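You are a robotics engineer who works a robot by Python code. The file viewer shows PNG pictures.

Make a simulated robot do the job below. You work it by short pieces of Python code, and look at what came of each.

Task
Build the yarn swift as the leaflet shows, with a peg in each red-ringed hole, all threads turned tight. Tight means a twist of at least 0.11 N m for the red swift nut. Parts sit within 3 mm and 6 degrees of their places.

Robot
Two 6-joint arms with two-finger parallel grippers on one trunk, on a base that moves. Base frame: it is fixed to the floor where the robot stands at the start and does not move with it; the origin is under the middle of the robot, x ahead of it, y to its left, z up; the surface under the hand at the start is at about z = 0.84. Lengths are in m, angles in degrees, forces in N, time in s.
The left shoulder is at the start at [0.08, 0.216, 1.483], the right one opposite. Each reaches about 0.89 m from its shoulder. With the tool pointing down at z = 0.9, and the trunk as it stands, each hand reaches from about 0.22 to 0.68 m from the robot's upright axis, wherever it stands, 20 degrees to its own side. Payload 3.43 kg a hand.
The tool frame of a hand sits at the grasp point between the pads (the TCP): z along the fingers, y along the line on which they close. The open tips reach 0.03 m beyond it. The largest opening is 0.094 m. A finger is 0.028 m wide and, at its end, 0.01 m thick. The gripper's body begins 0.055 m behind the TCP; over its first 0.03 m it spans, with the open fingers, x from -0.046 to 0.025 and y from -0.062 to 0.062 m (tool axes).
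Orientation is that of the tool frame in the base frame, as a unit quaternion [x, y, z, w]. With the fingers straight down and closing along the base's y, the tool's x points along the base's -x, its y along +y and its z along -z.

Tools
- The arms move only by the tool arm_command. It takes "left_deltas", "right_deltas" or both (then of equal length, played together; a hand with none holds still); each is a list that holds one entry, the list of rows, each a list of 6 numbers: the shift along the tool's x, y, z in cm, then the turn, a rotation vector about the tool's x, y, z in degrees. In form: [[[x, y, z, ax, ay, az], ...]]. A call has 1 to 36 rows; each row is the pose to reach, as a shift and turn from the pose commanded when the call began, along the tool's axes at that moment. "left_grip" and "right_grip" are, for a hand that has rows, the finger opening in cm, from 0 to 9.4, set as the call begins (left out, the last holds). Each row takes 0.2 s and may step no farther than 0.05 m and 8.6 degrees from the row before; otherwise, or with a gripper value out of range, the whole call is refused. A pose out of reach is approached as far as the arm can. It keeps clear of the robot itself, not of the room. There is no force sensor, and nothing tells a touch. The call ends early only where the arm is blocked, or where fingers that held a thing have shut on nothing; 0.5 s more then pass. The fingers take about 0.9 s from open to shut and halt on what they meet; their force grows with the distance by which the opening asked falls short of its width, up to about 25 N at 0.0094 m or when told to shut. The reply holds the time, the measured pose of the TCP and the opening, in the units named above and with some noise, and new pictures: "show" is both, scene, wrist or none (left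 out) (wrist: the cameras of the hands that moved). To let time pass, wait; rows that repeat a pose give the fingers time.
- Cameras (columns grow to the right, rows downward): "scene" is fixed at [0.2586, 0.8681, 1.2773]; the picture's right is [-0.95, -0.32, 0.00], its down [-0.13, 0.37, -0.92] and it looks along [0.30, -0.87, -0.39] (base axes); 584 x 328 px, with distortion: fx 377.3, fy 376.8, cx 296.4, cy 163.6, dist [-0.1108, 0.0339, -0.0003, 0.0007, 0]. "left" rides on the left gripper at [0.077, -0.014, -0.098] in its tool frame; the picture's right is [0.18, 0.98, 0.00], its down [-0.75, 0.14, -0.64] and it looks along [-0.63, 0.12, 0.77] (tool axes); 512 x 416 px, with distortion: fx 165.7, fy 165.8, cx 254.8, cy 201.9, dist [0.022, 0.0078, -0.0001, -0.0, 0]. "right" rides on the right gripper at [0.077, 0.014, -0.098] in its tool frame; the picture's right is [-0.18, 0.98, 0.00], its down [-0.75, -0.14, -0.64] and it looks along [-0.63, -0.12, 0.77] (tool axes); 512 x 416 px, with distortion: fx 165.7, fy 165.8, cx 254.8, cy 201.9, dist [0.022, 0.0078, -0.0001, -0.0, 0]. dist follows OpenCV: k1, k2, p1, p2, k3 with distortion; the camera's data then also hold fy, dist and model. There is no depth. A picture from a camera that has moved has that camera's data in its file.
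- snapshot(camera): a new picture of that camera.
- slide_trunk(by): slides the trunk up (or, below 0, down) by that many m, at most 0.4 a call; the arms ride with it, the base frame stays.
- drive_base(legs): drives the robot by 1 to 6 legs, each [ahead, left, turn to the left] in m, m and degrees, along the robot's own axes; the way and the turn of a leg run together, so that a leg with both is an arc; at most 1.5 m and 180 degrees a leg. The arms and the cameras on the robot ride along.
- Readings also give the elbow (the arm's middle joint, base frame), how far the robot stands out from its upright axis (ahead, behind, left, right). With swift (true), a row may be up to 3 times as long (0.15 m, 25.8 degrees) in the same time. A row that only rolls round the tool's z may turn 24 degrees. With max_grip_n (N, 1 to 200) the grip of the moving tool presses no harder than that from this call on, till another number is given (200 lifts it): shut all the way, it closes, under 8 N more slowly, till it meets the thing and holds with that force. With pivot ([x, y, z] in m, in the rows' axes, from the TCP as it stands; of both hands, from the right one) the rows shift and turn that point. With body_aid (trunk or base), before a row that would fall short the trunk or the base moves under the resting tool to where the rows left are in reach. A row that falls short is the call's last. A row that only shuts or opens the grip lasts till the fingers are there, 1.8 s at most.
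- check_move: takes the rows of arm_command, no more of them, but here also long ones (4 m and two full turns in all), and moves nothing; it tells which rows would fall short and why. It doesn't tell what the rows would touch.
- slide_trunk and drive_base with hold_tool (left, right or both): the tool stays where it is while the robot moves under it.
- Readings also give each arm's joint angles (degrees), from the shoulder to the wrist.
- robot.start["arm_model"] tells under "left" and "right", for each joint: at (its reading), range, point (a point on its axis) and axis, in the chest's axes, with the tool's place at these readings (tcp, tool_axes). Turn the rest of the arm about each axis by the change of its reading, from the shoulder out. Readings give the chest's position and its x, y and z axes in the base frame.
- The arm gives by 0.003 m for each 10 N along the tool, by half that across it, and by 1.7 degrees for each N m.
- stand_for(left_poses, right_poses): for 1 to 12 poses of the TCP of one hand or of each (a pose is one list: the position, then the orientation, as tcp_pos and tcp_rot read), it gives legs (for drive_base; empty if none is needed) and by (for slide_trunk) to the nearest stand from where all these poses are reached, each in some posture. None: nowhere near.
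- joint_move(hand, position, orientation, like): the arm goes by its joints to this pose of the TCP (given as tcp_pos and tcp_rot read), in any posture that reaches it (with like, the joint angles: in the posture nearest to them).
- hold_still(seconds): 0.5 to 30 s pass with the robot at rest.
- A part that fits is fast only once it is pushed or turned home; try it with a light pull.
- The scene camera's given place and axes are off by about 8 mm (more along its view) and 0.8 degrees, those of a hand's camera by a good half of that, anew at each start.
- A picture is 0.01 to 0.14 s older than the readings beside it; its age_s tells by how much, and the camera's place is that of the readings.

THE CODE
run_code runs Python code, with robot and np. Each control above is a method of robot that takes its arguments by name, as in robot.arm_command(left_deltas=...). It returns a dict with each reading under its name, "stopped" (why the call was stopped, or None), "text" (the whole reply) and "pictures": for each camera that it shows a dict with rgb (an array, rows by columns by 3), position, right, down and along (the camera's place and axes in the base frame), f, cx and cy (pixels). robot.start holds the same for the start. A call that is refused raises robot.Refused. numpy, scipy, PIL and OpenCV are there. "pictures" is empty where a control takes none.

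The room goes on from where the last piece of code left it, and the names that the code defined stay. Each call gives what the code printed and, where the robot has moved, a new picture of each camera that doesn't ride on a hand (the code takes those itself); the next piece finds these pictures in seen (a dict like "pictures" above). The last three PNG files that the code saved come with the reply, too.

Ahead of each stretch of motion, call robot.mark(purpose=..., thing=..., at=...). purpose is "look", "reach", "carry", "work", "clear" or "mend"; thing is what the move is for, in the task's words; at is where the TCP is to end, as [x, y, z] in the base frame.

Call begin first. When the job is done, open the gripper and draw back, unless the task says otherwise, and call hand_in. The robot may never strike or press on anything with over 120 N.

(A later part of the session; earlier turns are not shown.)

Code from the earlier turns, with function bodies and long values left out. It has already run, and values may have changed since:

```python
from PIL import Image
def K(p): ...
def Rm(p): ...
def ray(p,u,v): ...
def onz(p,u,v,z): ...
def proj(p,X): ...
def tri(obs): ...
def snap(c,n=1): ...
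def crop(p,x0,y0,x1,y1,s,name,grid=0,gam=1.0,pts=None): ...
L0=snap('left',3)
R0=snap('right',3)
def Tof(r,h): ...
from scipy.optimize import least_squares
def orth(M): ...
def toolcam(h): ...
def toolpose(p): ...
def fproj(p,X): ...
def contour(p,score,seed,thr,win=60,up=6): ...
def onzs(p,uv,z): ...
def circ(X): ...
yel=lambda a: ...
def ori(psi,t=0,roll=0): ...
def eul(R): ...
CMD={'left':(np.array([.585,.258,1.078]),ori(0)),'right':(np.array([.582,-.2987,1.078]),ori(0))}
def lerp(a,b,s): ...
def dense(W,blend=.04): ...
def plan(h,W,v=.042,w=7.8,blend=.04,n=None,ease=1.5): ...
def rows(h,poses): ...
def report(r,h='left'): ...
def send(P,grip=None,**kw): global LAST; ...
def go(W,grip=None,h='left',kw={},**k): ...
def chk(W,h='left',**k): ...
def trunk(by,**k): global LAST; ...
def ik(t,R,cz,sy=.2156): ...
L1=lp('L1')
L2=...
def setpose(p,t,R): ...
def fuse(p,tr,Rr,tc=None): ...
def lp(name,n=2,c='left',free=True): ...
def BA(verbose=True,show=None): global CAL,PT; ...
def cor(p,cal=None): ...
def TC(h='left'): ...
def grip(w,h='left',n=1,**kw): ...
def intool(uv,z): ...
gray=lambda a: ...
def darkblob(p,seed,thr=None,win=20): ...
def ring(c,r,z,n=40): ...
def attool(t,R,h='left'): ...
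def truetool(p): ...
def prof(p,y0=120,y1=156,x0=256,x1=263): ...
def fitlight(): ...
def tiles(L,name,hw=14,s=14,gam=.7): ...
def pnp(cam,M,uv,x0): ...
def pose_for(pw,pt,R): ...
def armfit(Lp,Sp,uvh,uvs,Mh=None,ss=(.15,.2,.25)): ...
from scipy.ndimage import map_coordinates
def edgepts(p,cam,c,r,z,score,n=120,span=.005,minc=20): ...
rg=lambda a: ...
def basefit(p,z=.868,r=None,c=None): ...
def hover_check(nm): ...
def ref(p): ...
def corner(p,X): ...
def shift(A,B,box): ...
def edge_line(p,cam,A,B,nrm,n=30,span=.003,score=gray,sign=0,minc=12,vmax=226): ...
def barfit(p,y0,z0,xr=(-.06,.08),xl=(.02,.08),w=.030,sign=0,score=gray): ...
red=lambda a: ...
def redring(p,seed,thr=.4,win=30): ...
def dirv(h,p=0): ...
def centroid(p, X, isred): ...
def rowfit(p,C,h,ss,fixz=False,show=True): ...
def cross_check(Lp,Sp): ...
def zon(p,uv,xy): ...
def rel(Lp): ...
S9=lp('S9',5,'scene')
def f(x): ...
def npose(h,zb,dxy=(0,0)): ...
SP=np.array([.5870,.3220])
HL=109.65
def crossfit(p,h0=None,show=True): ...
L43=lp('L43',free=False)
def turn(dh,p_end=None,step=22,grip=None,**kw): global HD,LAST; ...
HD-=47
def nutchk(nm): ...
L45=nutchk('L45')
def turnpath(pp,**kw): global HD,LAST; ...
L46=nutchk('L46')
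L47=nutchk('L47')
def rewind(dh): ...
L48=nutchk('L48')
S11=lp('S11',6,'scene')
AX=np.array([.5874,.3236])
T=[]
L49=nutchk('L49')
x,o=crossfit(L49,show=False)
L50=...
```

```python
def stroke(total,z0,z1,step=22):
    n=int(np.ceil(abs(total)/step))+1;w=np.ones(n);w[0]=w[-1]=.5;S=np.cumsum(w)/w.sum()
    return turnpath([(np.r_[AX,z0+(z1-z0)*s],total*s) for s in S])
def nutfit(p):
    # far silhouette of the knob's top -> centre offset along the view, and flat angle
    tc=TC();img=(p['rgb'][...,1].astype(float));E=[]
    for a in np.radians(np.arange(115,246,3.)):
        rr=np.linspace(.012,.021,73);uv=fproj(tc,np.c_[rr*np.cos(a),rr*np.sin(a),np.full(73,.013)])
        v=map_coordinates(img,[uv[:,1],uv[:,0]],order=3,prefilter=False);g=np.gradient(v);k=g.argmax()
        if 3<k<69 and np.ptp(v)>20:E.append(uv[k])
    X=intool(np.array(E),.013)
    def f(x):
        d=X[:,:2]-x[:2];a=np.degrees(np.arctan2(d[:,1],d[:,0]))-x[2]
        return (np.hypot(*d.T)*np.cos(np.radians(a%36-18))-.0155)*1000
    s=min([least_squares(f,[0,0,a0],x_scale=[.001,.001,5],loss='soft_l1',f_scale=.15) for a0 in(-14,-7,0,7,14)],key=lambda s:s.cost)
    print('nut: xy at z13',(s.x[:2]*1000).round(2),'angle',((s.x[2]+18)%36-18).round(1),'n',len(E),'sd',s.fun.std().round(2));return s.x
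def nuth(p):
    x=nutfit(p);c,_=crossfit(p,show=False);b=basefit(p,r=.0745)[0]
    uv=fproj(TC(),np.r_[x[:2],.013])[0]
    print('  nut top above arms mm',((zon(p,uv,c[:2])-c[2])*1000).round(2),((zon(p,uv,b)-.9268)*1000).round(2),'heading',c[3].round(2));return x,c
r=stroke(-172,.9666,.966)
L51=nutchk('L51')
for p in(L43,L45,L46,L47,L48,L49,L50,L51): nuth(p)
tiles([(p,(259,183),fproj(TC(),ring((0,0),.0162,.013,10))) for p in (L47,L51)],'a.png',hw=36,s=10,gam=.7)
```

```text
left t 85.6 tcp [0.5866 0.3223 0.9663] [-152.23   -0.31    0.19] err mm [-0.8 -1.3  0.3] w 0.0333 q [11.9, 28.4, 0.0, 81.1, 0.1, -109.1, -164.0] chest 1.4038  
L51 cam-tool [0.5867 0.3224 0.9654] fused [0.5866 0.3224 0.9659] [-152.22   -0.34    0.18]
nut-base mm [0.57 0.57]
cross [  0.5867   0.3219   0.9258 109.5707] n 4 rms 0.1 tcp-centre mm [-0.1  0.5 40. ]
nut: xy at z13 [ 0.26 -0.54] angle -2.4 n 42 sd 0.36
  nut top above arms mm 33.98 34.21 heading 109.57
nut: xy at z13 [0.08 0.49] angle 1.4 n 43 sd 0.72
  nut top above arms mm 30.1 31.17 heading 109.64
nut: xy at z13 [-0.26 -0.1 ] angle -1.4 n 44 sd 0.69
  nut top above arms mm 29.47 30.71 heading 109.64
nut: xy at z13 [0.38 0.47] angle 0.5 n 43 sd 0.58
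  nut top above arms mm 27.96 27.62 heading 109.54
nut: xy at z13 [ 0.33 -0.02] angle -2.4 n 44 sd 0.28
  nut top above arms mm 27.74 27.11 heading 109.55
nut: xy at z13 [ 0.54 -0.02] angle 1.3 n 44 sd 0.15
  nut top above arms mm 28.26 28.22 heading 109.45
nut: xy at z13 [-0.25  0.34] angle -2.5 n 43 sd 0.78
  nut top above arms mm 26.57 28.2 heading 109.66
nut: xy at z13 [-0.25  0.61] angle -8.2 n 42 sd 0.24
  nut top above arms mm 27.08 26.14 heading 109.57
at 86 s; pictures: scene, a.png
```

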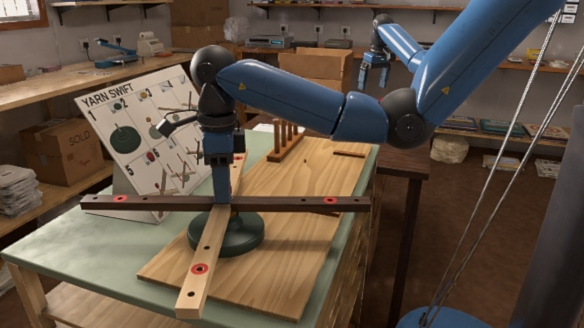

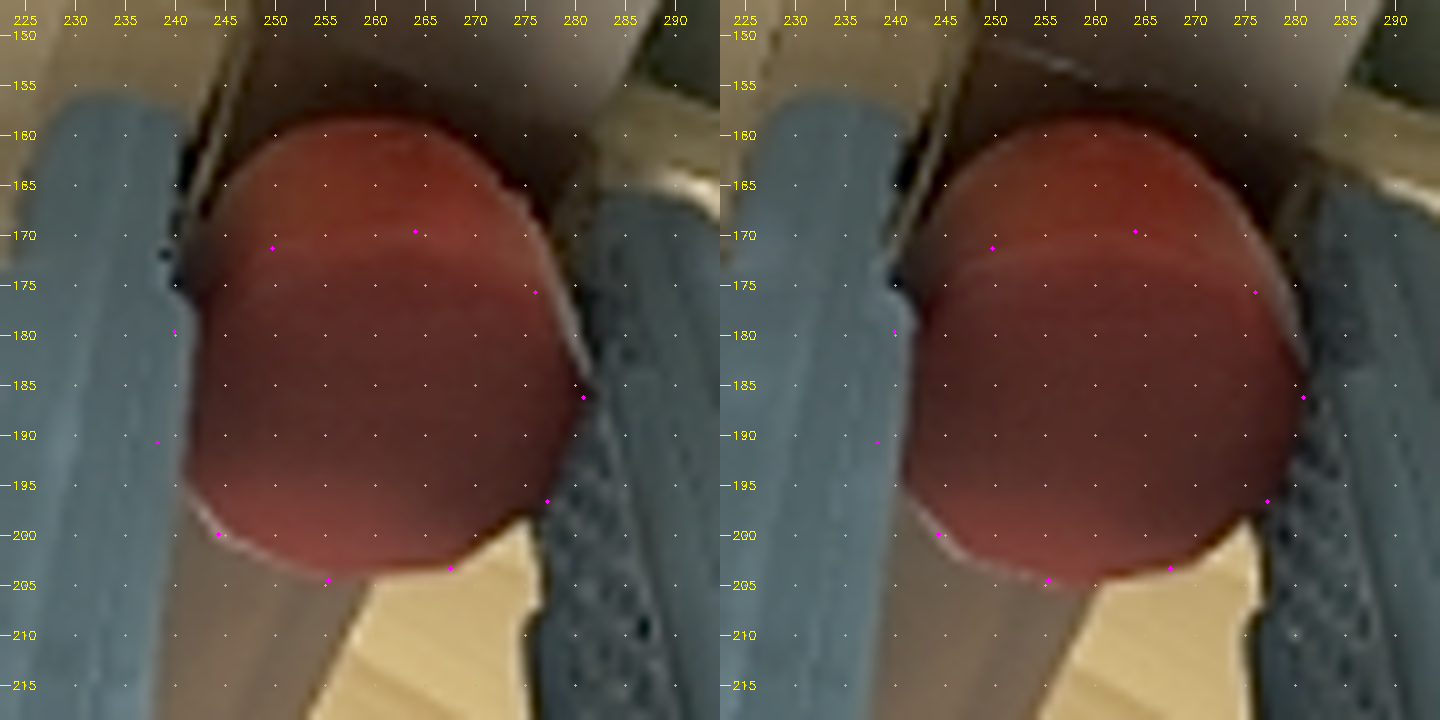

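```python
def cycle(nm,force=5,total=-324):
    r=rewind(172-HD)
    a=lp(nm+'a',free=False);nuth(a);s=lp(nm+'s',6,'scene')
    z=CMD['left'][0][2]
    r=send({'left':[CMD['left']]*5},grip=0,max_grip_n=force)
    r=stroke(total,z,z+total/360*.00135)
    b=lp(nm+'b',free=False);nuth(b);crossfit(b)
    return a,b,s
L52,L53,S12=cycle('c3',total=-152)
print(shift(S11,S12,(221,180,233,192)))
x,_=crossfit(L53,show=False)
if abs(x[3]-109.6)<.7:
    z=CMD['left'][0][2];r=stroke(-172,z,z-.0006);L54=lp('L54',free=False);nuth(L54);crossfit(L54)
    tiles([(p,(259,183),fproj(TC(),ring((0,0),.0162,.013,10))) for p in (L52,L53,L54)],'a.png',hw=30,s=9,gam=.7)
```

```text
left t 89.9 tcp [0.5868 0.322  0.9663] [172.43  -0.11  -0.01] err mm [-0.6 -1.6  0.3] w 0.0442 q [11.9, 28.5, 0.0, 80.7, 0.2, -109.1, 160.5] chest 1.404  
c3a cam-tool [0.5859 0.3214 0.9656] fused [0.5863 0.3217 0.966 ] [172.38  -0.24   0.05]
nut: xy at z13 [-0.37 -0.99] angle -9.6 n 44 sd 0.27
  nut top above arms mm 26.81 25.68 heading 109.8
left t 92.4 tcp [0.5863 0.3224 0.9662] [171.85  -0.13   0.22] err mm [-1.1 -1.2  0.2] w 0.0329 q [11.9, 28.5, 0.0, 80.7, 0.2, -109.2, 160.0] chest 1.404  
left t 94.4 tcp [0.587  0.3224 0.9659] [19.92 -0.11  0.02] err mm [-0.4 -1.2  0.5] w 0.0329 q [11.9, 28.7, 0.0, 80.3, 0.0, -109.1, 8.2] chest 1.404  
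c3b cam-tool [0.5876 0.3223 0.9643] fused [0.5873 0.3224 0.9651] [19.94 -0.17  0.02]
nut: xy at z13 [0.04 0.38] angle -5.4 n 43 sd 0.92
  nut top above arms mm 25.59 25.44 heading 109.39
cross [  0.5875   0.323    0.9258 109.3936] n 3 rms 0.3 tcp-centre mm [-0.2 -0.7 39.3]
[0.179  0.4468 0.9522 2.0102]
left t 96.5 tcp [0.5868 0.3218 0.9669] [-152.09    0.11   -0.03] err mm [-0.6 -1.8  2.1] w 0.0329 q [11.9, 28.7, 0.0, 80.4, 0.1, -109.2, -163.9] chest 1.404  
L54 cam-tool [0.5866 0.3227 0.9671] fused [0.5867 0.3223 0.967 ] [-152.12    0.06   -0.04]
nut: xy at z13 [0.47 0.57] angle -7.9 n 43 sd 0.71
  nut top above arms mm 26.05 27.13 heading 109.37
cross [  0.5868   0.3222   0.9276 109.3653] n 4 rms 0.11 tcp-centre mm [-0.1  0.1 39.4]
at 96 s; pictures: scene, a.png
```

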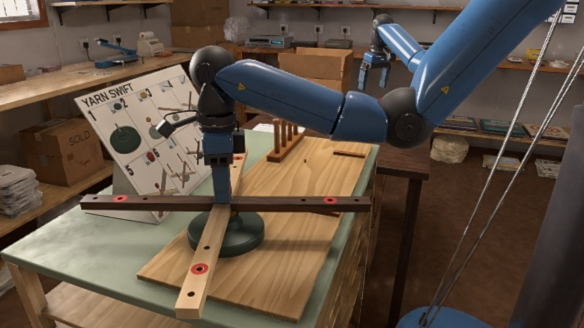

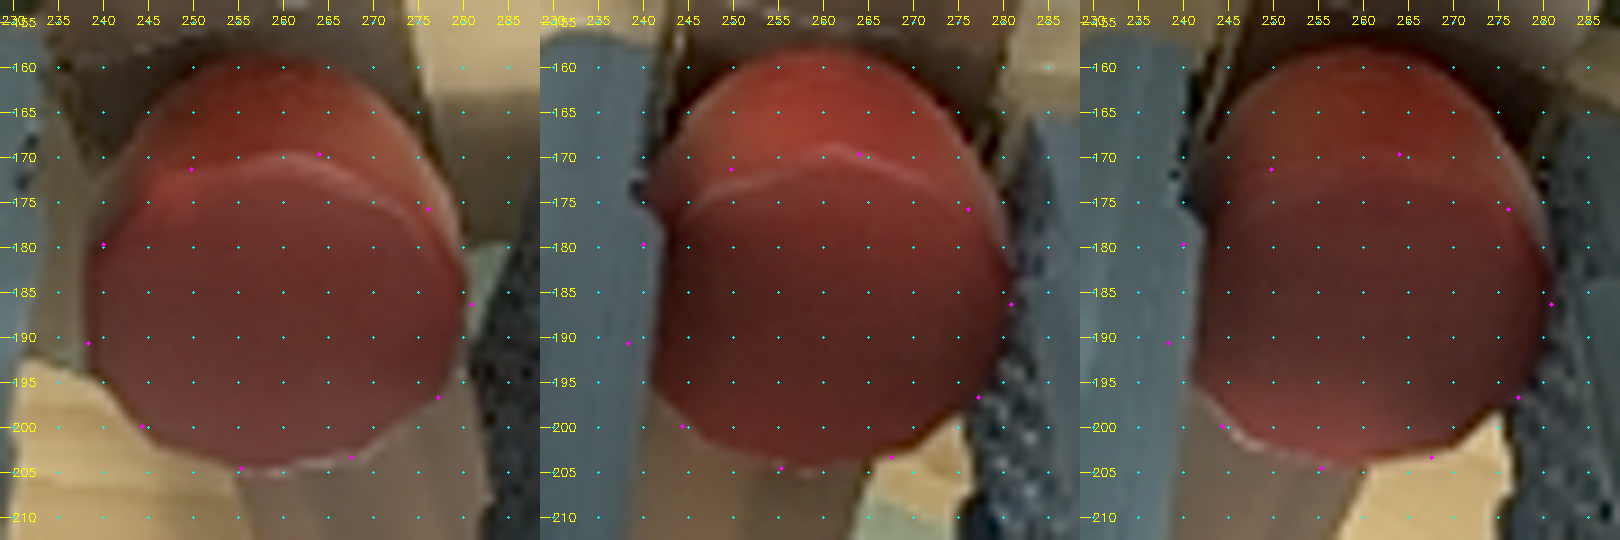

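```python
def wrap36(a): return (a+18)%36-18
def scross(S,h=None):
    h=HL if h is None else h
    return rowfit(S,np.array([.587,.3244,.9285]),h,[.15,.2,.25],True,False)
def heading_scene(S):
    uv=redring(S,(200,269),win=40)[0];X=onzs(cor(S),[uv],.9278)[0];return np.degrees(np.arctan2(X[1]-.3245,X[0]-.587))
print(heading_scene(S9))
L55,L56,S13=cycle('c4',total=-62)
print(shift(S12,S13,(221,180,233,192)))
T=[L55,L56];a0=nutfit(L55)[2]
for k,tot in enumerate((-90,-90,-82)):
    hs=heading_scene(lp('s',2,'scene'));sl=wrap36(nutfit(T[-1])[2]-a0);print('heading',hs,'slip',sl)
    if abs(hs-109.6)>1 or abs(sl)>7: break
    z=CMD['left'][0][2];r=stroke(tot,z,z-.0003);T.append(lp('c4_%d'%k,free=False));nuth(T[-1])
tiles([(p,(259,183),fproj(TC(),ring((0,0),.0162,.013,10))) for p in T],'a.png',hw=27,s=7,gam=.7)
```

```text
109.63209829068539
left t 100.5 tcp [0.588  0.3221 0.9671] [172.09  -0.     0.  ] err mm [ 0.6 -1.5  2.3] w 0.0437 q [11.9, 28.8, 0.0, 80.4, 0.1, -109.1, 160.2] chest 1.404  
c4a cam-tool [0.5866 0.3217 0.9665] fused [0.5873 0.3219 0.9668] [172.02  -0.05  -0.01]
nut: xy at z13 [ 0.29 -0.71] angle -9.6 n 44 sd 0.24
  nut top above arms mm 25.27 25.38 heading 109.6
left t 103.1 tcp [0.5877 0.322  0.9672] [171.98  -0.     0.  ] err mm [ 0.3 -1.6  2.4] w 0.033 q [11.9, 28.7, 0.0, 80.4, 0.0, -109.2, 160.1] chest 1.404  
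left t 104.3 tcp [0.5875 0.3218 0.967 ] [109.95  -0.07   0.09] err mm [ 0.1 -1.8  2.4] w 0.033 q [11.8, 28.7, 0.0, 80.4, 0.0, -109.2, 98.2] chest 1.404  
c4b cam-tool [0.5874 0.3222 0.9663] fused [0.5874 0.322  0.9666] [109.94  -0.08   0.05]
nut: xy at z13 [ 0.15 -0.07] angle -7.1 n 44 sd 0.24
  nut top above arms mm 25.93 26.04 heading 109.31
cross [  0.5872   0.3224   0.9268 109.311 ] n 3 rms 0.13 tcp-centre mm [ 0.3 -0.4 39.9]
[-0.1575  0.6673  1.065  -3.3266]
nut: xy at z13 [ 0.29 -0.71] angle -9.6 n 44 sd 0.24
nut: xy at z13 [ 0.15 -0.07] angle -7.1 n 44 sd 0.24
heading 109.60416793661206 slip 2.512507620465392
left t 105.8 tcp [0.5867 0.3224 0.967 ] [19.7   0.49  0.15] err mm [-0.7 -1.2  2.7] w 0.033 q [11.7, 28.3, 0.0, 81.0, -0.2, -109.0, 7.9] chest 1.404  
c4_0 cam-tool [0.5868 0.3215 0.9676] fused [0.5868 0.322  0.9673] [19.7   0.36  0.16]
nut: xy at z13 [0.42 0.13] angle -6.3 n 43 sd 0.76
  nut top above arms mm 23.83 26.06 heading 109.49
nut: xy at z13 [0.42 0.13] angle -6.3 n 43 sd 0.76
heading 109.60604489655452 slip 3.304115347008679
left t 107.3 tcp [0.5871 0.3226 0.9657] [-70.05   0.12   0.23] err mm [-0.3 -1.   1.7] w 0.033 q [11.9, 28.4, 0.0, 80.8, 0.1, -109.0, -82.0] chest 1.4035  
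c4_1 cam-tool [0.5863 0.322  0.9666] fused [0.5867 0.3223 0.9661] [-70.1    0.04   0.19]
nut: xy at z13 [-0.19 -0.16] angle -9.1 n 44 sd 0.58
  nut top above arms mm 24.53 25.52 heading 109.53
nut: xy at z13 [-0.19 -0.16] angle -9.1 n 44 sd 0.58
heading 109.60731638190147 slip 0.5299286406403674
left t 108.6 tcp [0.5876 0.3222 0.9653] [-151.98   -0.28   -0.17] err mm [ 0.2 -1.4  1.6] w 0.0329 q [11.8, 28.5, 0.0, 80.6, -0.1, -108.9, -163.9] chest 1.4038  
c4_2 cam-tool [0.588  0.3217 0.9645] fused [0.5878 0.322  0.9649] [-152.03   -0.29   -0.08]
nut: xy at z13 [0.38 0.5 ] angle -10.2 n 43 sd 0.38
  nut top above arms mm 24.79 24.08 heading 109.42
at 109 s; pictures: scene, a.png
```

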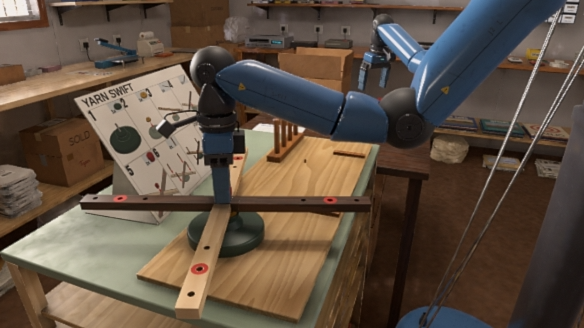

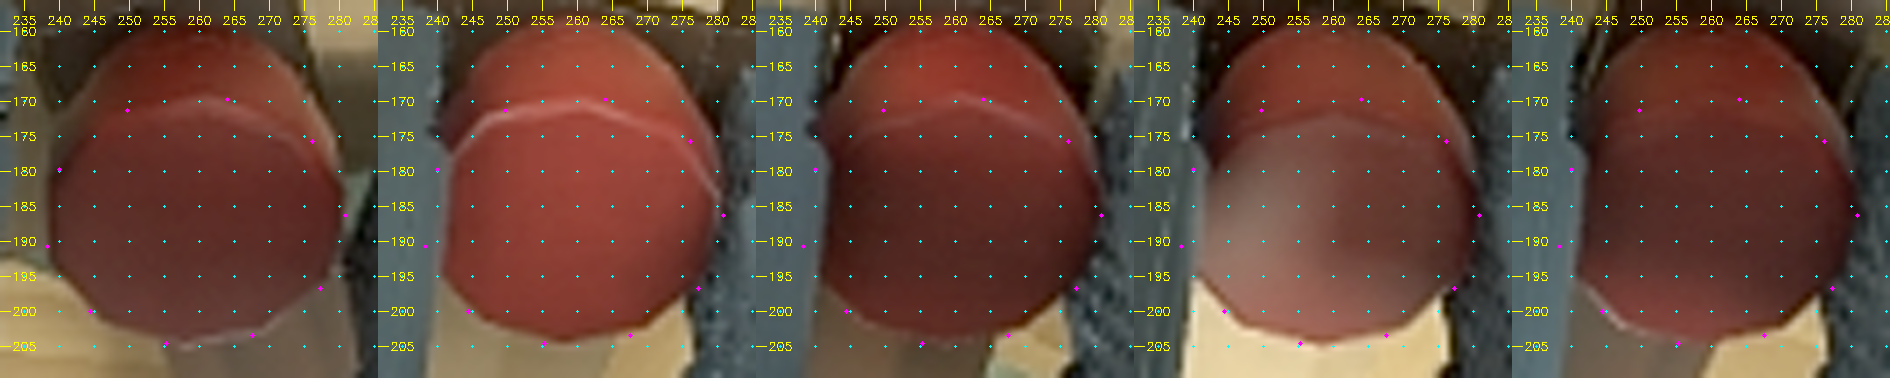

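```python
L57,L58,S14=cycle('c5',total=-62)
print(shift(S13,S14,(221,180,233,192)))
crop(S14,200,170,250,210,18,'b.png',grid=5,gam=.6)
T=[L57,L58];a0=nutfit(L57)[2]
for k,tot in enumerate((-90,-90,-82)):
    hs=heading_scene(lp('s',2,'scene'));sl=wrap36(nutfit(T[-1])[2]-a0);print('heading',hs,'slip',sl)
    if abs(hs-109.6)>.7 or abs(sl)>6: break
    z=CMD['left'][0][2];r=stroke(tot,z,z-.0002);T.append(lp('c5_%d'%k,free=False));nuth(T[-1])
tiles([(p,(259,183),fproj(TC(),ring((0,0),.0162,.013,10))) for p in T],'a.png',hw=27,s=7,gam=.7)
```

```text
left t 112.7 tcp [0.5878 0.321  0.9661] [172.09  -0.13   0.22] err mm [ 0.4 -2.6  2.4] w 0.0439 q [11.9, 28.7, 0.0, 80.2, 0.2, -108.8, 160.1] chest 1.4038  
c5a cam-tool [0.5884 0.3222 0.9653] fused [0.5881 0.3216 0.9657] [171.98  -0.22   0.16]
nut: xy at z13 [-0.36 -1.11] angle -10.9 n 43 sd 0.34
  nut top above arms mm 24.47 25.01 heading 109.64
left t 114.6 tcp [0.5879 0.3216 0.9646] [172.2   -0.12   0.11] err mm [ 0.5 -2.   0.9] w 0.033 q [11.9, 28.6, 0.0, 80.3, 0.1, -108.8, 160.3] chest 1.4038  
left t 116.2 tcp [0.5871 0.3224 0.9653] [110.11  -0.16   0.03] err mm [-0.3 -1.2  1.8] w 0.033 q [11.9, 28.5, 0.0, 80.3, 0.1, -108.8, 98.3] chest 1.4038  
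c5b cam-tool [0.5877 0.3234 0.9644] fused [0.5874 0.3229 0.9649] [110.1   -0.21   0.  ]
nut: xy at z13 [-0.15  0.16] angle 17.7 n 44 sd 0.7
  nut top above arms mm 25.19 25.89 heading 109.45
cross [  0.5875   0.3226   0.9273 109.4511] n 3 rms 0.09 tcp-centre mm [-0.1  0.3 37.6]
[0.0824 0.4373 0.991  0.5656]
nut: xy at z13 [-0.36 -1.11] angle -10.9 n 43 sd 0.34
nut: xy at z13 [-0.15  0.16] angle 17.7 n 44 sd 0.7
heading 109.6198407514053 slip -7.409221798833013
at 116 s; pictures: scene, b.png, a.png
```

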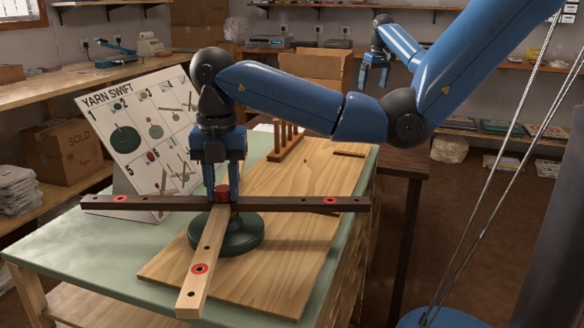

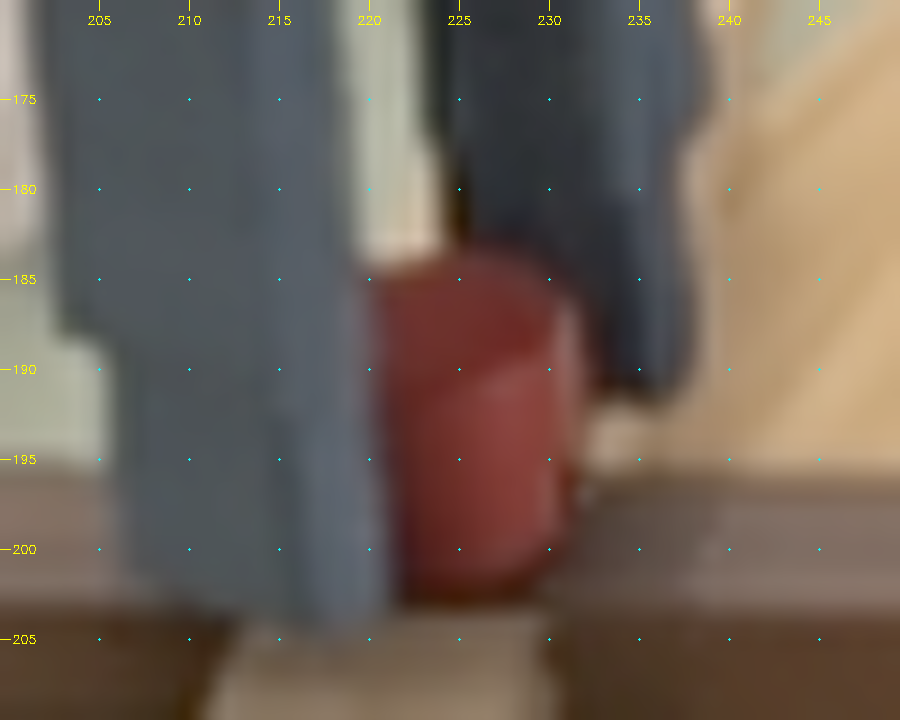

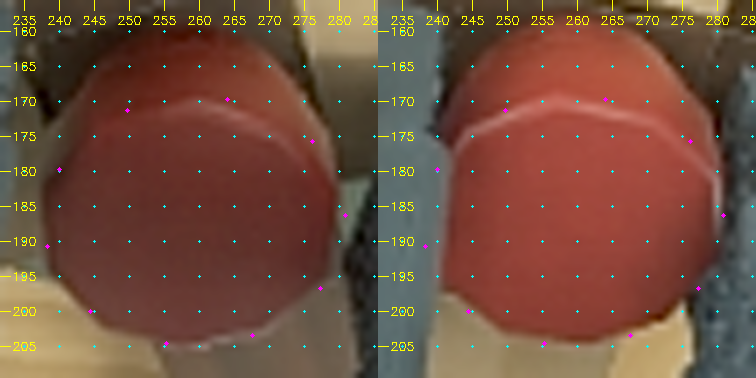

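```python
def nutang(p):
    tc=TC();img=(p['rgb'][...,1].astype(float));E=[];W_=[]
    for a in np.radians(np.r_[np.arange(-45,60,2.),np.arange(140,228,2.)]):
        rr=np.linspace(.0135,.0185,81);uv=fproj(tc,np.c_[rr*np.cos(a),rr*np.sin(a),np.full(81,.013)])
        v=map_coordinates(img,[uv[:,1],uv[:,0]],order=3,prefilter=False);k=(v if a<2 else np.gradient(v)).argmax()
        if 2<k<78:E.append(uv[k]);W_.append(a<2)
    X=intool(np.array(E),.013);W_=np.array(W_)
    def f(x):
        d=X[:,:2]-x[:2];a=np.degrees(np.arctan2(d[:,1],d[:,0]))-x[2]
        return (np.hypot(*d.T)*np.cos(np.radians(a%36-18))-x[3])*1000
    s=min([least_squares(f,[0,0,a0,.0155],x_scale=[.001,.001,5,.001],loss='soft_l1',f_scale=.1) for a0 in(-14,-7,0,7,14)],key=lambda s:s.cost)
    print('  nut angle',wrap36(s.x[2]).round(1),(s.x[[0,1,3]]*1000).round(2),'sd',s.fun.std().round(2));return s.x[2]
a_prev=nutang(L58);T=[L58]
CMD['left']=CMD['left']
r=send({'left':[(np.r_[AX,.9642],ori(HD))]*3},grip=0,max_grip_n=10)
for k in range(4):
    r=turn(-8,step=4);T.append(lp('t%d'%k,free=False));a=nutang(T[-1]);sl=wrap36(a-a_prev);a_prev=a
    hs=heading_scene(lp('s',2,'scene'));print('slip',sl,'heading',hs)
    if abs(hs-109.6)>.7 or sl<-6.5: break
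tiles([(p,(259,183),fproj(TC(),ring((0,0),.0162,.013,10))) for p in T],'a.png',hw=27,s=7,gam=.7)
```

```text
nut angle 17.5 [-0.3   0.02 15.36] sd 0.46
left t 116.9 tcp [0.5872 0.3223 0.9653] [110.2    0.09   0.07] err mm [-0.2 -1.3  1.1] w 0.0328 q [11.8, 28.6, 0.0, 80.3, 0.0, -108.9, 98.3] chest 1.4037  
left t 117.7 tcp [0.5872 0.3213 0.9645] [102.09  -0.03  -0.32] err mm [-0.2 -2.3  0.3] w 0.0328 q [11.8, 28.3, 0.0, 80.9, -0.1, -108.9, 90.2] chest 1.4031  
t0 cam-tool [0.5867 0.322  0.9647] fused [0.5869 0.3217 0.9646] [102.04  -0.04  -0.33]
  nut angle 11.9 [-0.48 -0.06 15.27] sd 0.2
slip -5.663413410790222 heading 109.61930620166866
left t 118.5 tcp [0.5875 0.322  0.9647] [94.21  0.07 -0.41] err mm [ 0.1 -1.6  0.5] w 0.0327 q [11.8, 28.3, 0.0, 80.9, 0.0, -108.9, 82.4] chest 1.4032  
t1 cam-tool [0.5877 0.3221 0.9651] fused [0.5876 0.322  0.9649] [94.24  0.01 -0.36]
  nut angle 6.4 [ 0.13 -0.09 15.14] sd 0.17
slip -5.441987294951616 heading 109.61542581041358
left t 119.3 tcp [0.5876 0.3223 0.9648] [86.35  0.01 -0.16] err mm [ 0.2 -1.3  0.6] w 0.0327 q [11.9, 28.5, 0.0, 80.7, 0.0, -109.1, 74.5] chest 1.4031  
t2 cam-tool [0.5874 0.3219 0.9656] fused [0.5875 0.3221 0.9652] [86.3  -0.05 -0.11]
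  nut angle 4.3 [ 0.51 -0.07 15.2 ] sd 0.21
slip -2.145127637040545 heading 109.60800465063286
left t 120.1 tcp [0.5875 0.3211 0.9666] [77.98  0.25 -0.06] err mm [ 0.1 -2.5  2.4] w 0.0328 q [11.7, 28.5, 0.0, 80.6, -0.1, -109.0, 66.3] chest 1.4032  
t3 cam-tool [0.5864 0.3213 0.9657] fused [0.5869 0.3212 0.9662] [77.99  0.14 -0.03]
  nut angle -4.6 [-0.21  0.18 15.11] sd 0.2
slip -8.860810942760473 heading 109.61038826579515
at 120 s; pictures: scene, a.png
```

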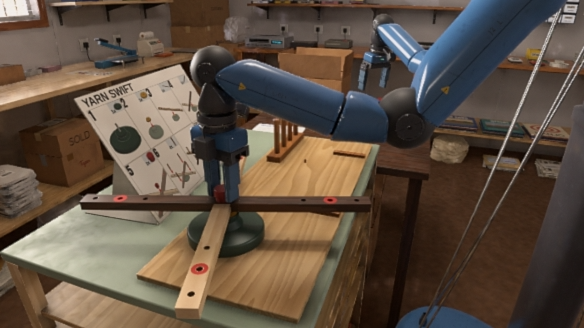

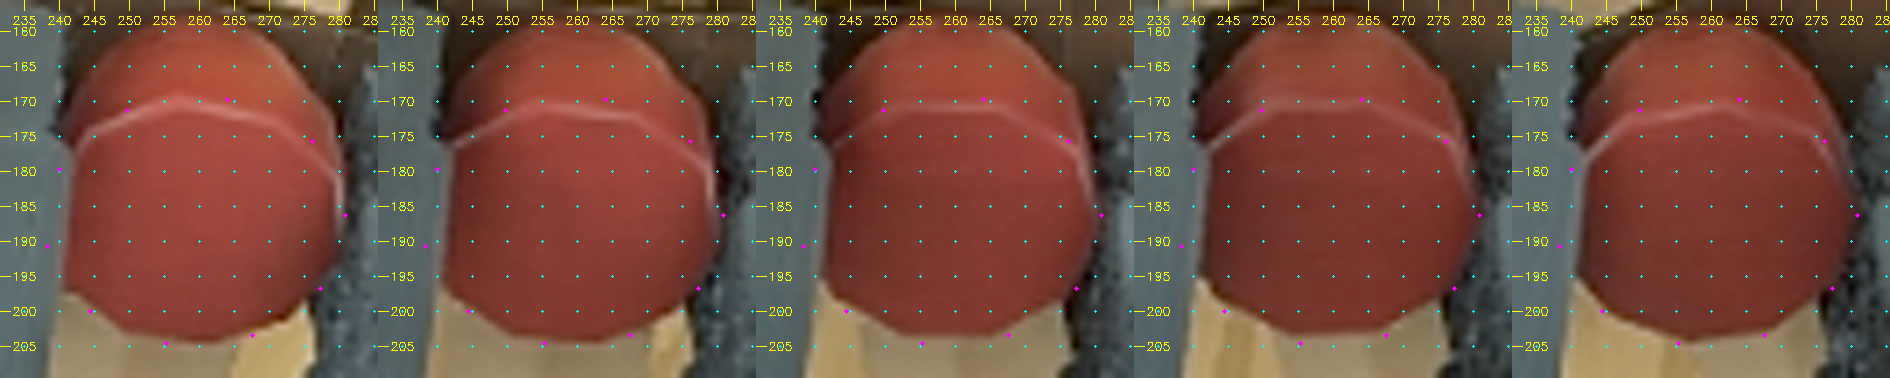

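```python
T=[T[-1]]
r=send({'left':[(np.r_[AX,.9645],ori(HD))]*3},grip=0,max_grip_n=17)
for k in range(3):
    r=turn(-8,step=4);T.append(lp('u%d'%k,free=False));a=nutang(T[-1]);sl=wrap36(a-a_prev);a_prev=a
    hs=heading_scene(lp('s',2,'scene'));print('slip',sl,'heading',hs)
    if abs(hs-109.6)>.7 or sl<-6: break
tiles([(p,(259,183),fproj(TC(),ring((0,0),.0162,.013,10))) for p in T],'a.png',hw=27,s=7,gam=.7)
```

```text
left t 120.7 tcp [0.5874 0.3211 0.9666] [77.98  0.25 -0.06] err mm [ 0.  -2.5  2.1] w 0.0324 q [11.7, 28.5, 0.0, 80.6, -0.1, -109.1, 66.3] chest 1.4032  
left t 121.5 tcp [0.5876 0.3214 0.9668] [70.37  0.07  0.09] err mm [ 0.2 -2.2  2.3] w 0.0324 q [11.8, 28.8, 0.0, 80.2, -0.1, -109.2, 58.6] chest 1.4032  
u0 cam-tool [0.5874 0.3224 0.9648] fused [0.5875 0.3219 0.9658] [70.36 -0.05  0.16]
  nut angle -8.4 [ 0.09  0.14 15.11] sd 0.21
slip -3.8291903913514034 heading 109.58785362369622
left t 122.1 tcp [0.5863 0.322  0.967 ] [62.93  0.06  0.1 ] err mm [-1.1 -1.6  2.5] w 0.0328 q [11.8, 28.8, 0.0, 80.2, -0.1, -109.1, 51.1] chest 1.4033  
u1 cam-tool [0.5871 0.3219 0.9666] fused [0.5867 0.322  0.9668] [62.87 -0.02  0.12]
  nut angle -15.5 [ 0.77  0.27 15.08] sd 0.36
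slip -7.109946746624567 heading 109.58995954851393
at 122 s; pictures: scene, a.png
```

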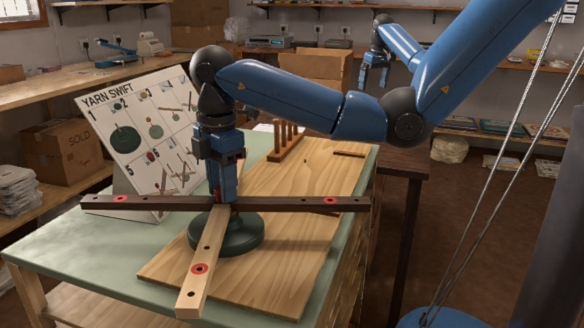

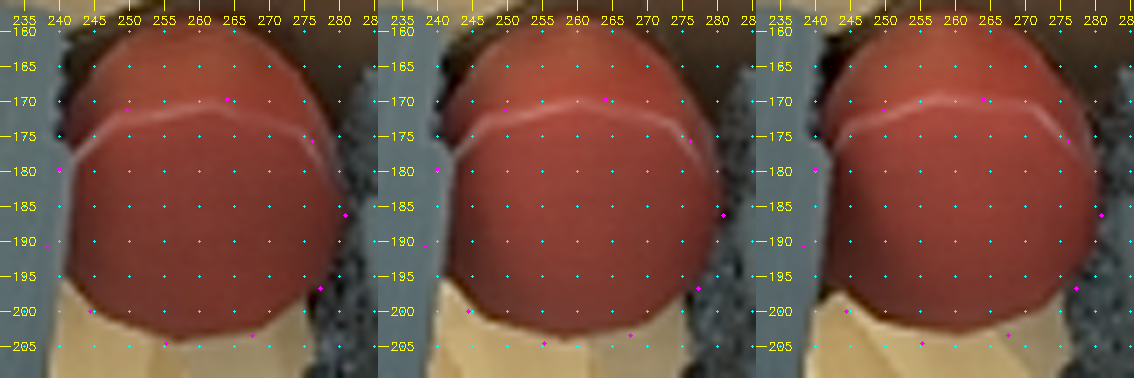

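```python
for p,L in((L2,[(388.5,177.5),(271.5,229.5)]),(L1,[(358.7,152.2),(323.7,170.7),(268.7,199.5)]),(R0,[(395,126),(360,132.7),(327.7,139),(297.3,144.3)]),(L0,[(45,110.5)])):
    print(onzs(cor(p),L,.8662)[:,:2].ravel())
PEG=[np.array([.6385,-.067]),np.array([.6392,-.1225]),np.array([.640,-.178]),np.array([.6408,-.2335])]
crop(L1,240,115,420,250,7,'a.png',gam=.7,pts=fproj(cor(L1),np.vstack([np.r_[ring(c,.007,.8662,12),ring(c,.007,.965,12)] for c in PEG])))
crop(R0,270,100,460,180,7,'b.png',gam=.7,pts=fproj(cor(R0),np.vstack([np.r_[ring(c,.007,.8662,12),ring(c,.007,.965,12)] for c in PEG])))
TILT=32;cp=np.array([0,0,.015]);ZG=.92
for nm,c,z,h in(('p1',PEG[0],ZG,-27),('p4',PEG[3],ZG,-38),('Ll',(.52,.51),1.01,25),('Df',(.776,.389),.98,14),('Lr',(.654,.134),1.01,-8),('Dn',(.399,.255),1.01,10)):
    print(nm,ik(*pose_for(np.r_[c,z],cp,ori(h,TILT)),1.403))
```

```text
[ 0.6423 -0.065   0.6449 -0.2332]
[ 0.6407 -0.0659  0.6415 -0.1221  0.6424 -0.2326]
[ 0.6406 -0.0636  0.6408 -0.1198  0.6415 -0.1755  0.6412 -0.2311]
[ 0.6396 -0.0718]
p1 {'L': np.float64(0.589), 'az': -27, 'q4': 74, 'q6': 67, 'e': array([0.25 , 0.13 , 1.092])}
p4 {'L': np.float64(0.671), 'az': -39, 'q4': 35, 'q6': 51, 'e': array([0.307, 0.033, 1.184])}
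Ll {'L': np.float64(0.463), 'az': 36, 'q4': 108, 'q6': 90, 'e': array([0.181, 0.289, 1.061])}
Df {'L': np.float64(0.645), 'az': 14, 'q4': 51, 'q6': 64, 'e': array([0.353, 0.283, 1.17 ])}
Lr {'L': np.float64(0.507), 'az': -8, 'q4': 97, 'q6': 86, 'e': array([0.244, 0.192, 1.078])}
Dn {'L': np.float64(0.291), 'az': 5, 'q4': 143, 'q6': 93, 'e': array([0.003, 0.208, 1.047])}
at 122 s; pictures: a.png, b.png
```

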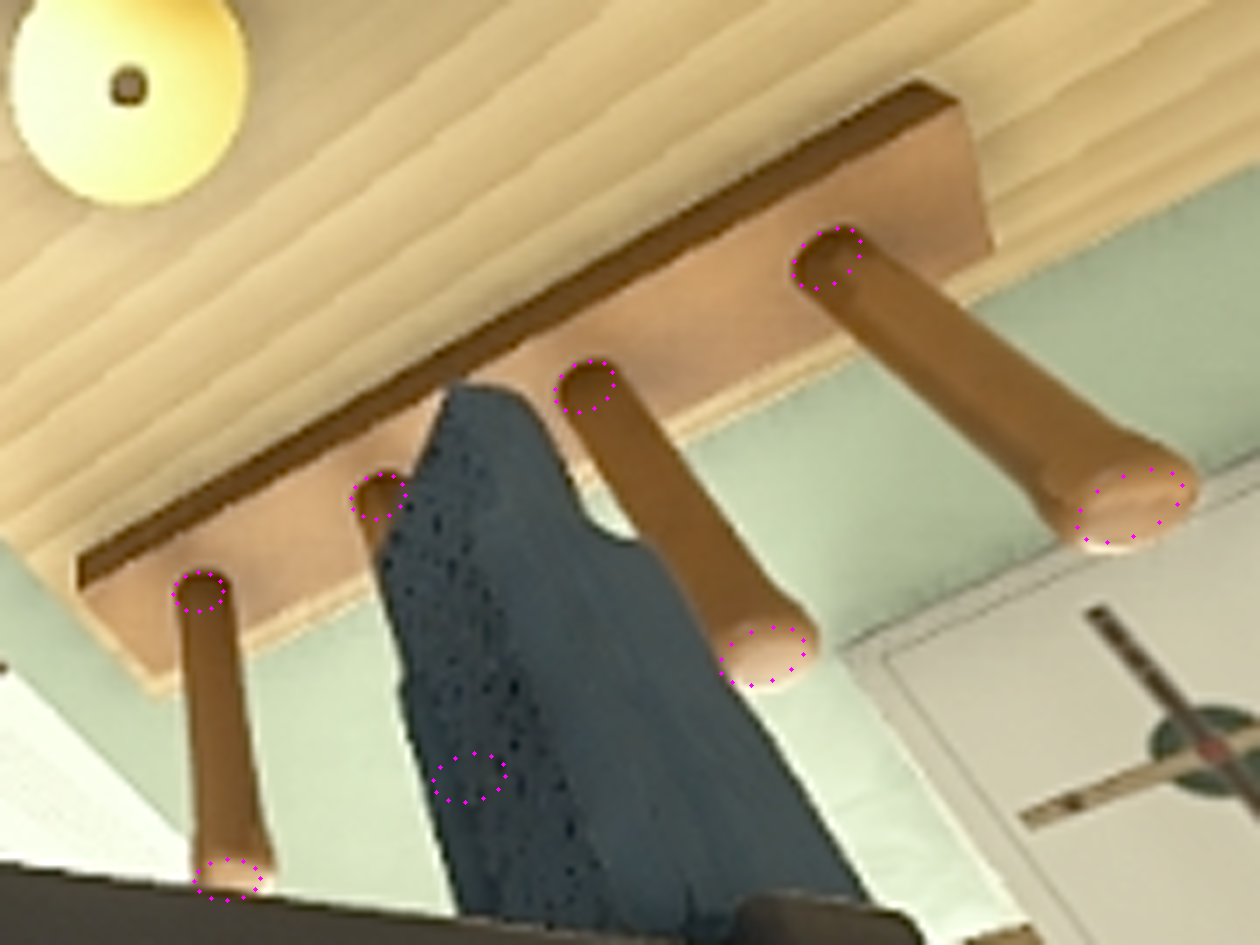

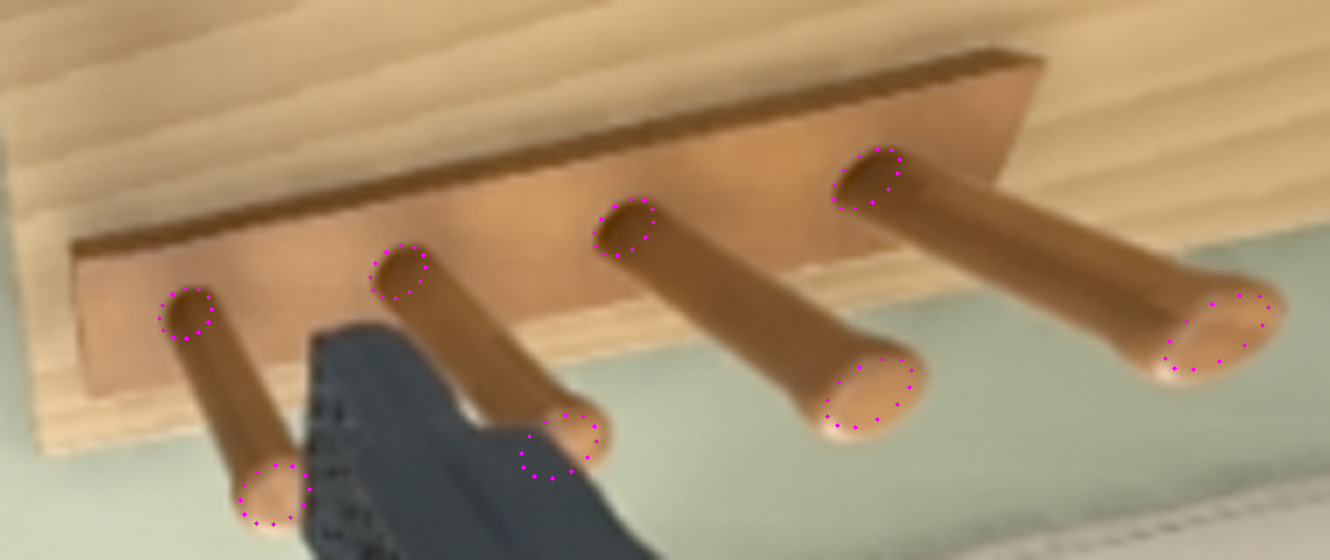

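```python
def pegpose(c,z,h,back=0): return pose_for(np.r_[c,z],cp+[0,0,back],ori(h,TILT))
robot.mark(purpose='clear',thing='red swift nut',at=[*AX,1.0])
r=send({'left':[(np.r_[AX,.9655],ori(HD+.8))]*2},grip=.044,max_grip_n=200)
Ln=lp('Ln');nutang(Ln)
H1=-27
robot.mark(purpose='reach',thing='peg',at=list(pegpose(PEG[0],ZG,H1)[0]))
W=[(np.r_[AX,1.005],ori(HD)),((.575,.12,1.01),ori(10,18)),pegpose(PEG[0],ZG,H1,.085),pegpose(PEG[0],ZG,H1,.03)]
chk(W,blend=.02)
r=go(W,blend=.02)
P1=lp('P1');crop(P1,190,90,330,245,7,'a.png',grid=10,gam=.7,pts=fproj(cor(P1),np.vstack([np.r_[ring(c,.0075,.8662,12),ring(c,.0075,.92,12)] for c in PEG[:2]])))
S15=lp('S15',6,'scene');crop(S15,195,170,255,225,14,'b.png',grid=10,gam=.7)
rowfit(S15,np.r_[SP,.9275],19.6,[-.25,-.2,-.15,.15,.2,.25]);rowfit(S15,np.r_[SP,.9275],109.6,[-.25,-.2,-.15,.15,.2,.25])
```

```text
left t 123.4 tcp [0.5891 0.3238 0.9658] [62.83  0.08  0.35] err mm [1.7 0.2 0.3] w 0.0435 q [11.9, 28.8, 0.0, 80.2, -0.2, -109.1, 50.9] chest 1.4032  
Ln cam-tool [0.5873 0.3224 0.9662] fused [0.5879 0.3233 0.9658] [62.84 -0.01  0.22]
  nut angle 16.1 [ 1.73  0.6  15.25] sd 0.31
every row is in reach
left t 127.1 tcp [ 0.6176 -0.0569  0.9595] [-27.07  31.87   0.03] err mm [ 0.3 -0.7  1.3] w 0.0435 q [-26.9, 23.4, 0.0, 82.0, 0.1, -73.4, -0.2] chest 1.4032  
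P1 cam-tool [ 0.6183 -0.0573  0.9596] fused [ 0.6177 -0.0568  0.9591] [-27.12  31.85   0.06]
  row [ 0.5871  0.3236  0.9282 19.707   0.8639] res [ 0.  -0.1 -0.1  0.2  0.1 -0.1 -0.   0.2 -0.1 -0.1  0.1 -0. ]
  row [  0.587    0.3245   0.9286 109.6179  -0.1685] res [-0.  -0.  -0.   0.   0.1  0.   0.  -0.1 -0.   0.1  0.  -0. ]
at 127 s; pictures: scene, a.png, b.png
```

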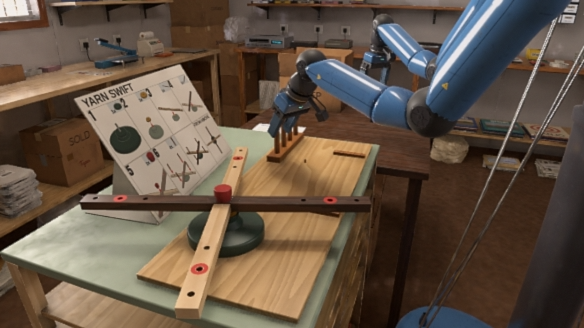

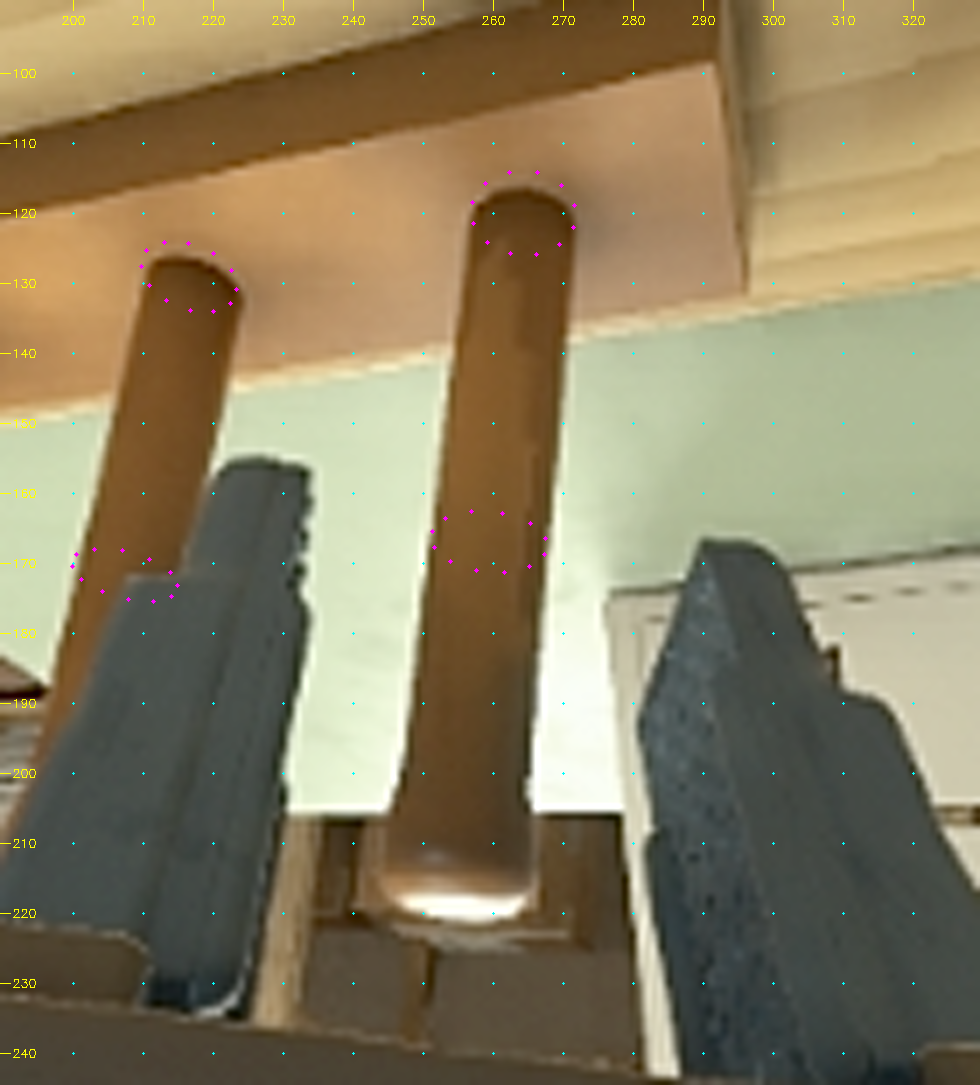

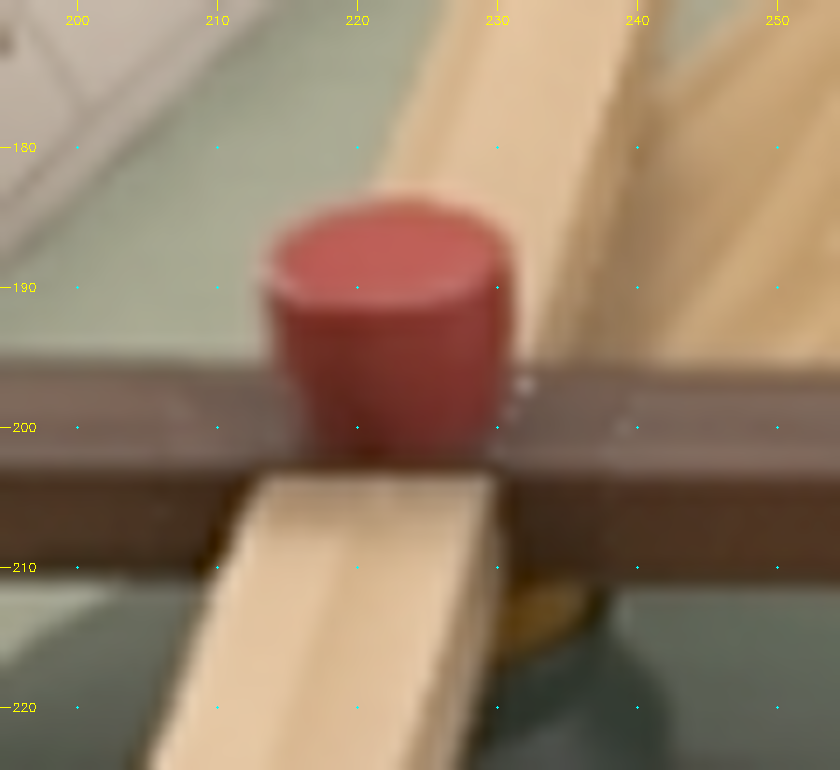

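```python
print(fproj(cor(P1),np.array([PT['rack_a'],PT['rack_b']])))
PEG=[c+[.0008,0] for c in PEG]
r=go([pegpose(PEG[0],ZG,H1)],grip=.03,v=.014,ease=1)
P1b=lp('P1b')
r=grip(0)
P1c=lp('P1c')
def pegpts(c,z): return np.r_[ring(c,.0075,z,12),ring(c,.0075,z+.054,12),ring(c,.009,z+.097,12)]
ims=[]
for p in(P1b,P1c):
    crop(p,215,105,305,260,7,'/tmp/t.bmp',grid=10,gam=.7,pts=fproj(cor(p),np.r_[pegpts(PEG[0],.8662),[PT['rack_a'],PT['rack_b']]]));ims.append(np.array(Image.open('/tmp/t.bmp')))
Image.fromarray(np.hstack(ims)).save('a.png')
```

```text
[[291.9914  95.44  ]
 [296.8535 129.3467]]
left t 128.2 tcp [ 0.6319 -0.0653  0.9345] [-27.07  32.03  -0.06] err mm [-0.3 -1.9  1.8] w 0.0297 q [-26.9, 25.8, 0.0, 73.6, 0.0, -67.4, -0.1] chest 1.4032  
P1b cam-tool [ 0.6318 -0.0667  0.9329] fused [ 0.632  -0.0651  0.9334] [-27.08  31.95  -0.03]
left t 129.0 tcp [ 0.6327 -0.066   0.9352] [-27.07  32.03  -0.06] err mm [ 0.5 -2.6  2.5] w 0.0191 q [-26.9, 25.8, 0.0, 73.7, 0.0, -67.5, -0.1] chest 1.4032  
P1c cam-tool [ 0.632  -0.0653  0.9349] fused [ 0.6323 -0.0649  0.9343] [-27.06  31.93  -0.01]
at 129 s; pictures: scene, a.png
```

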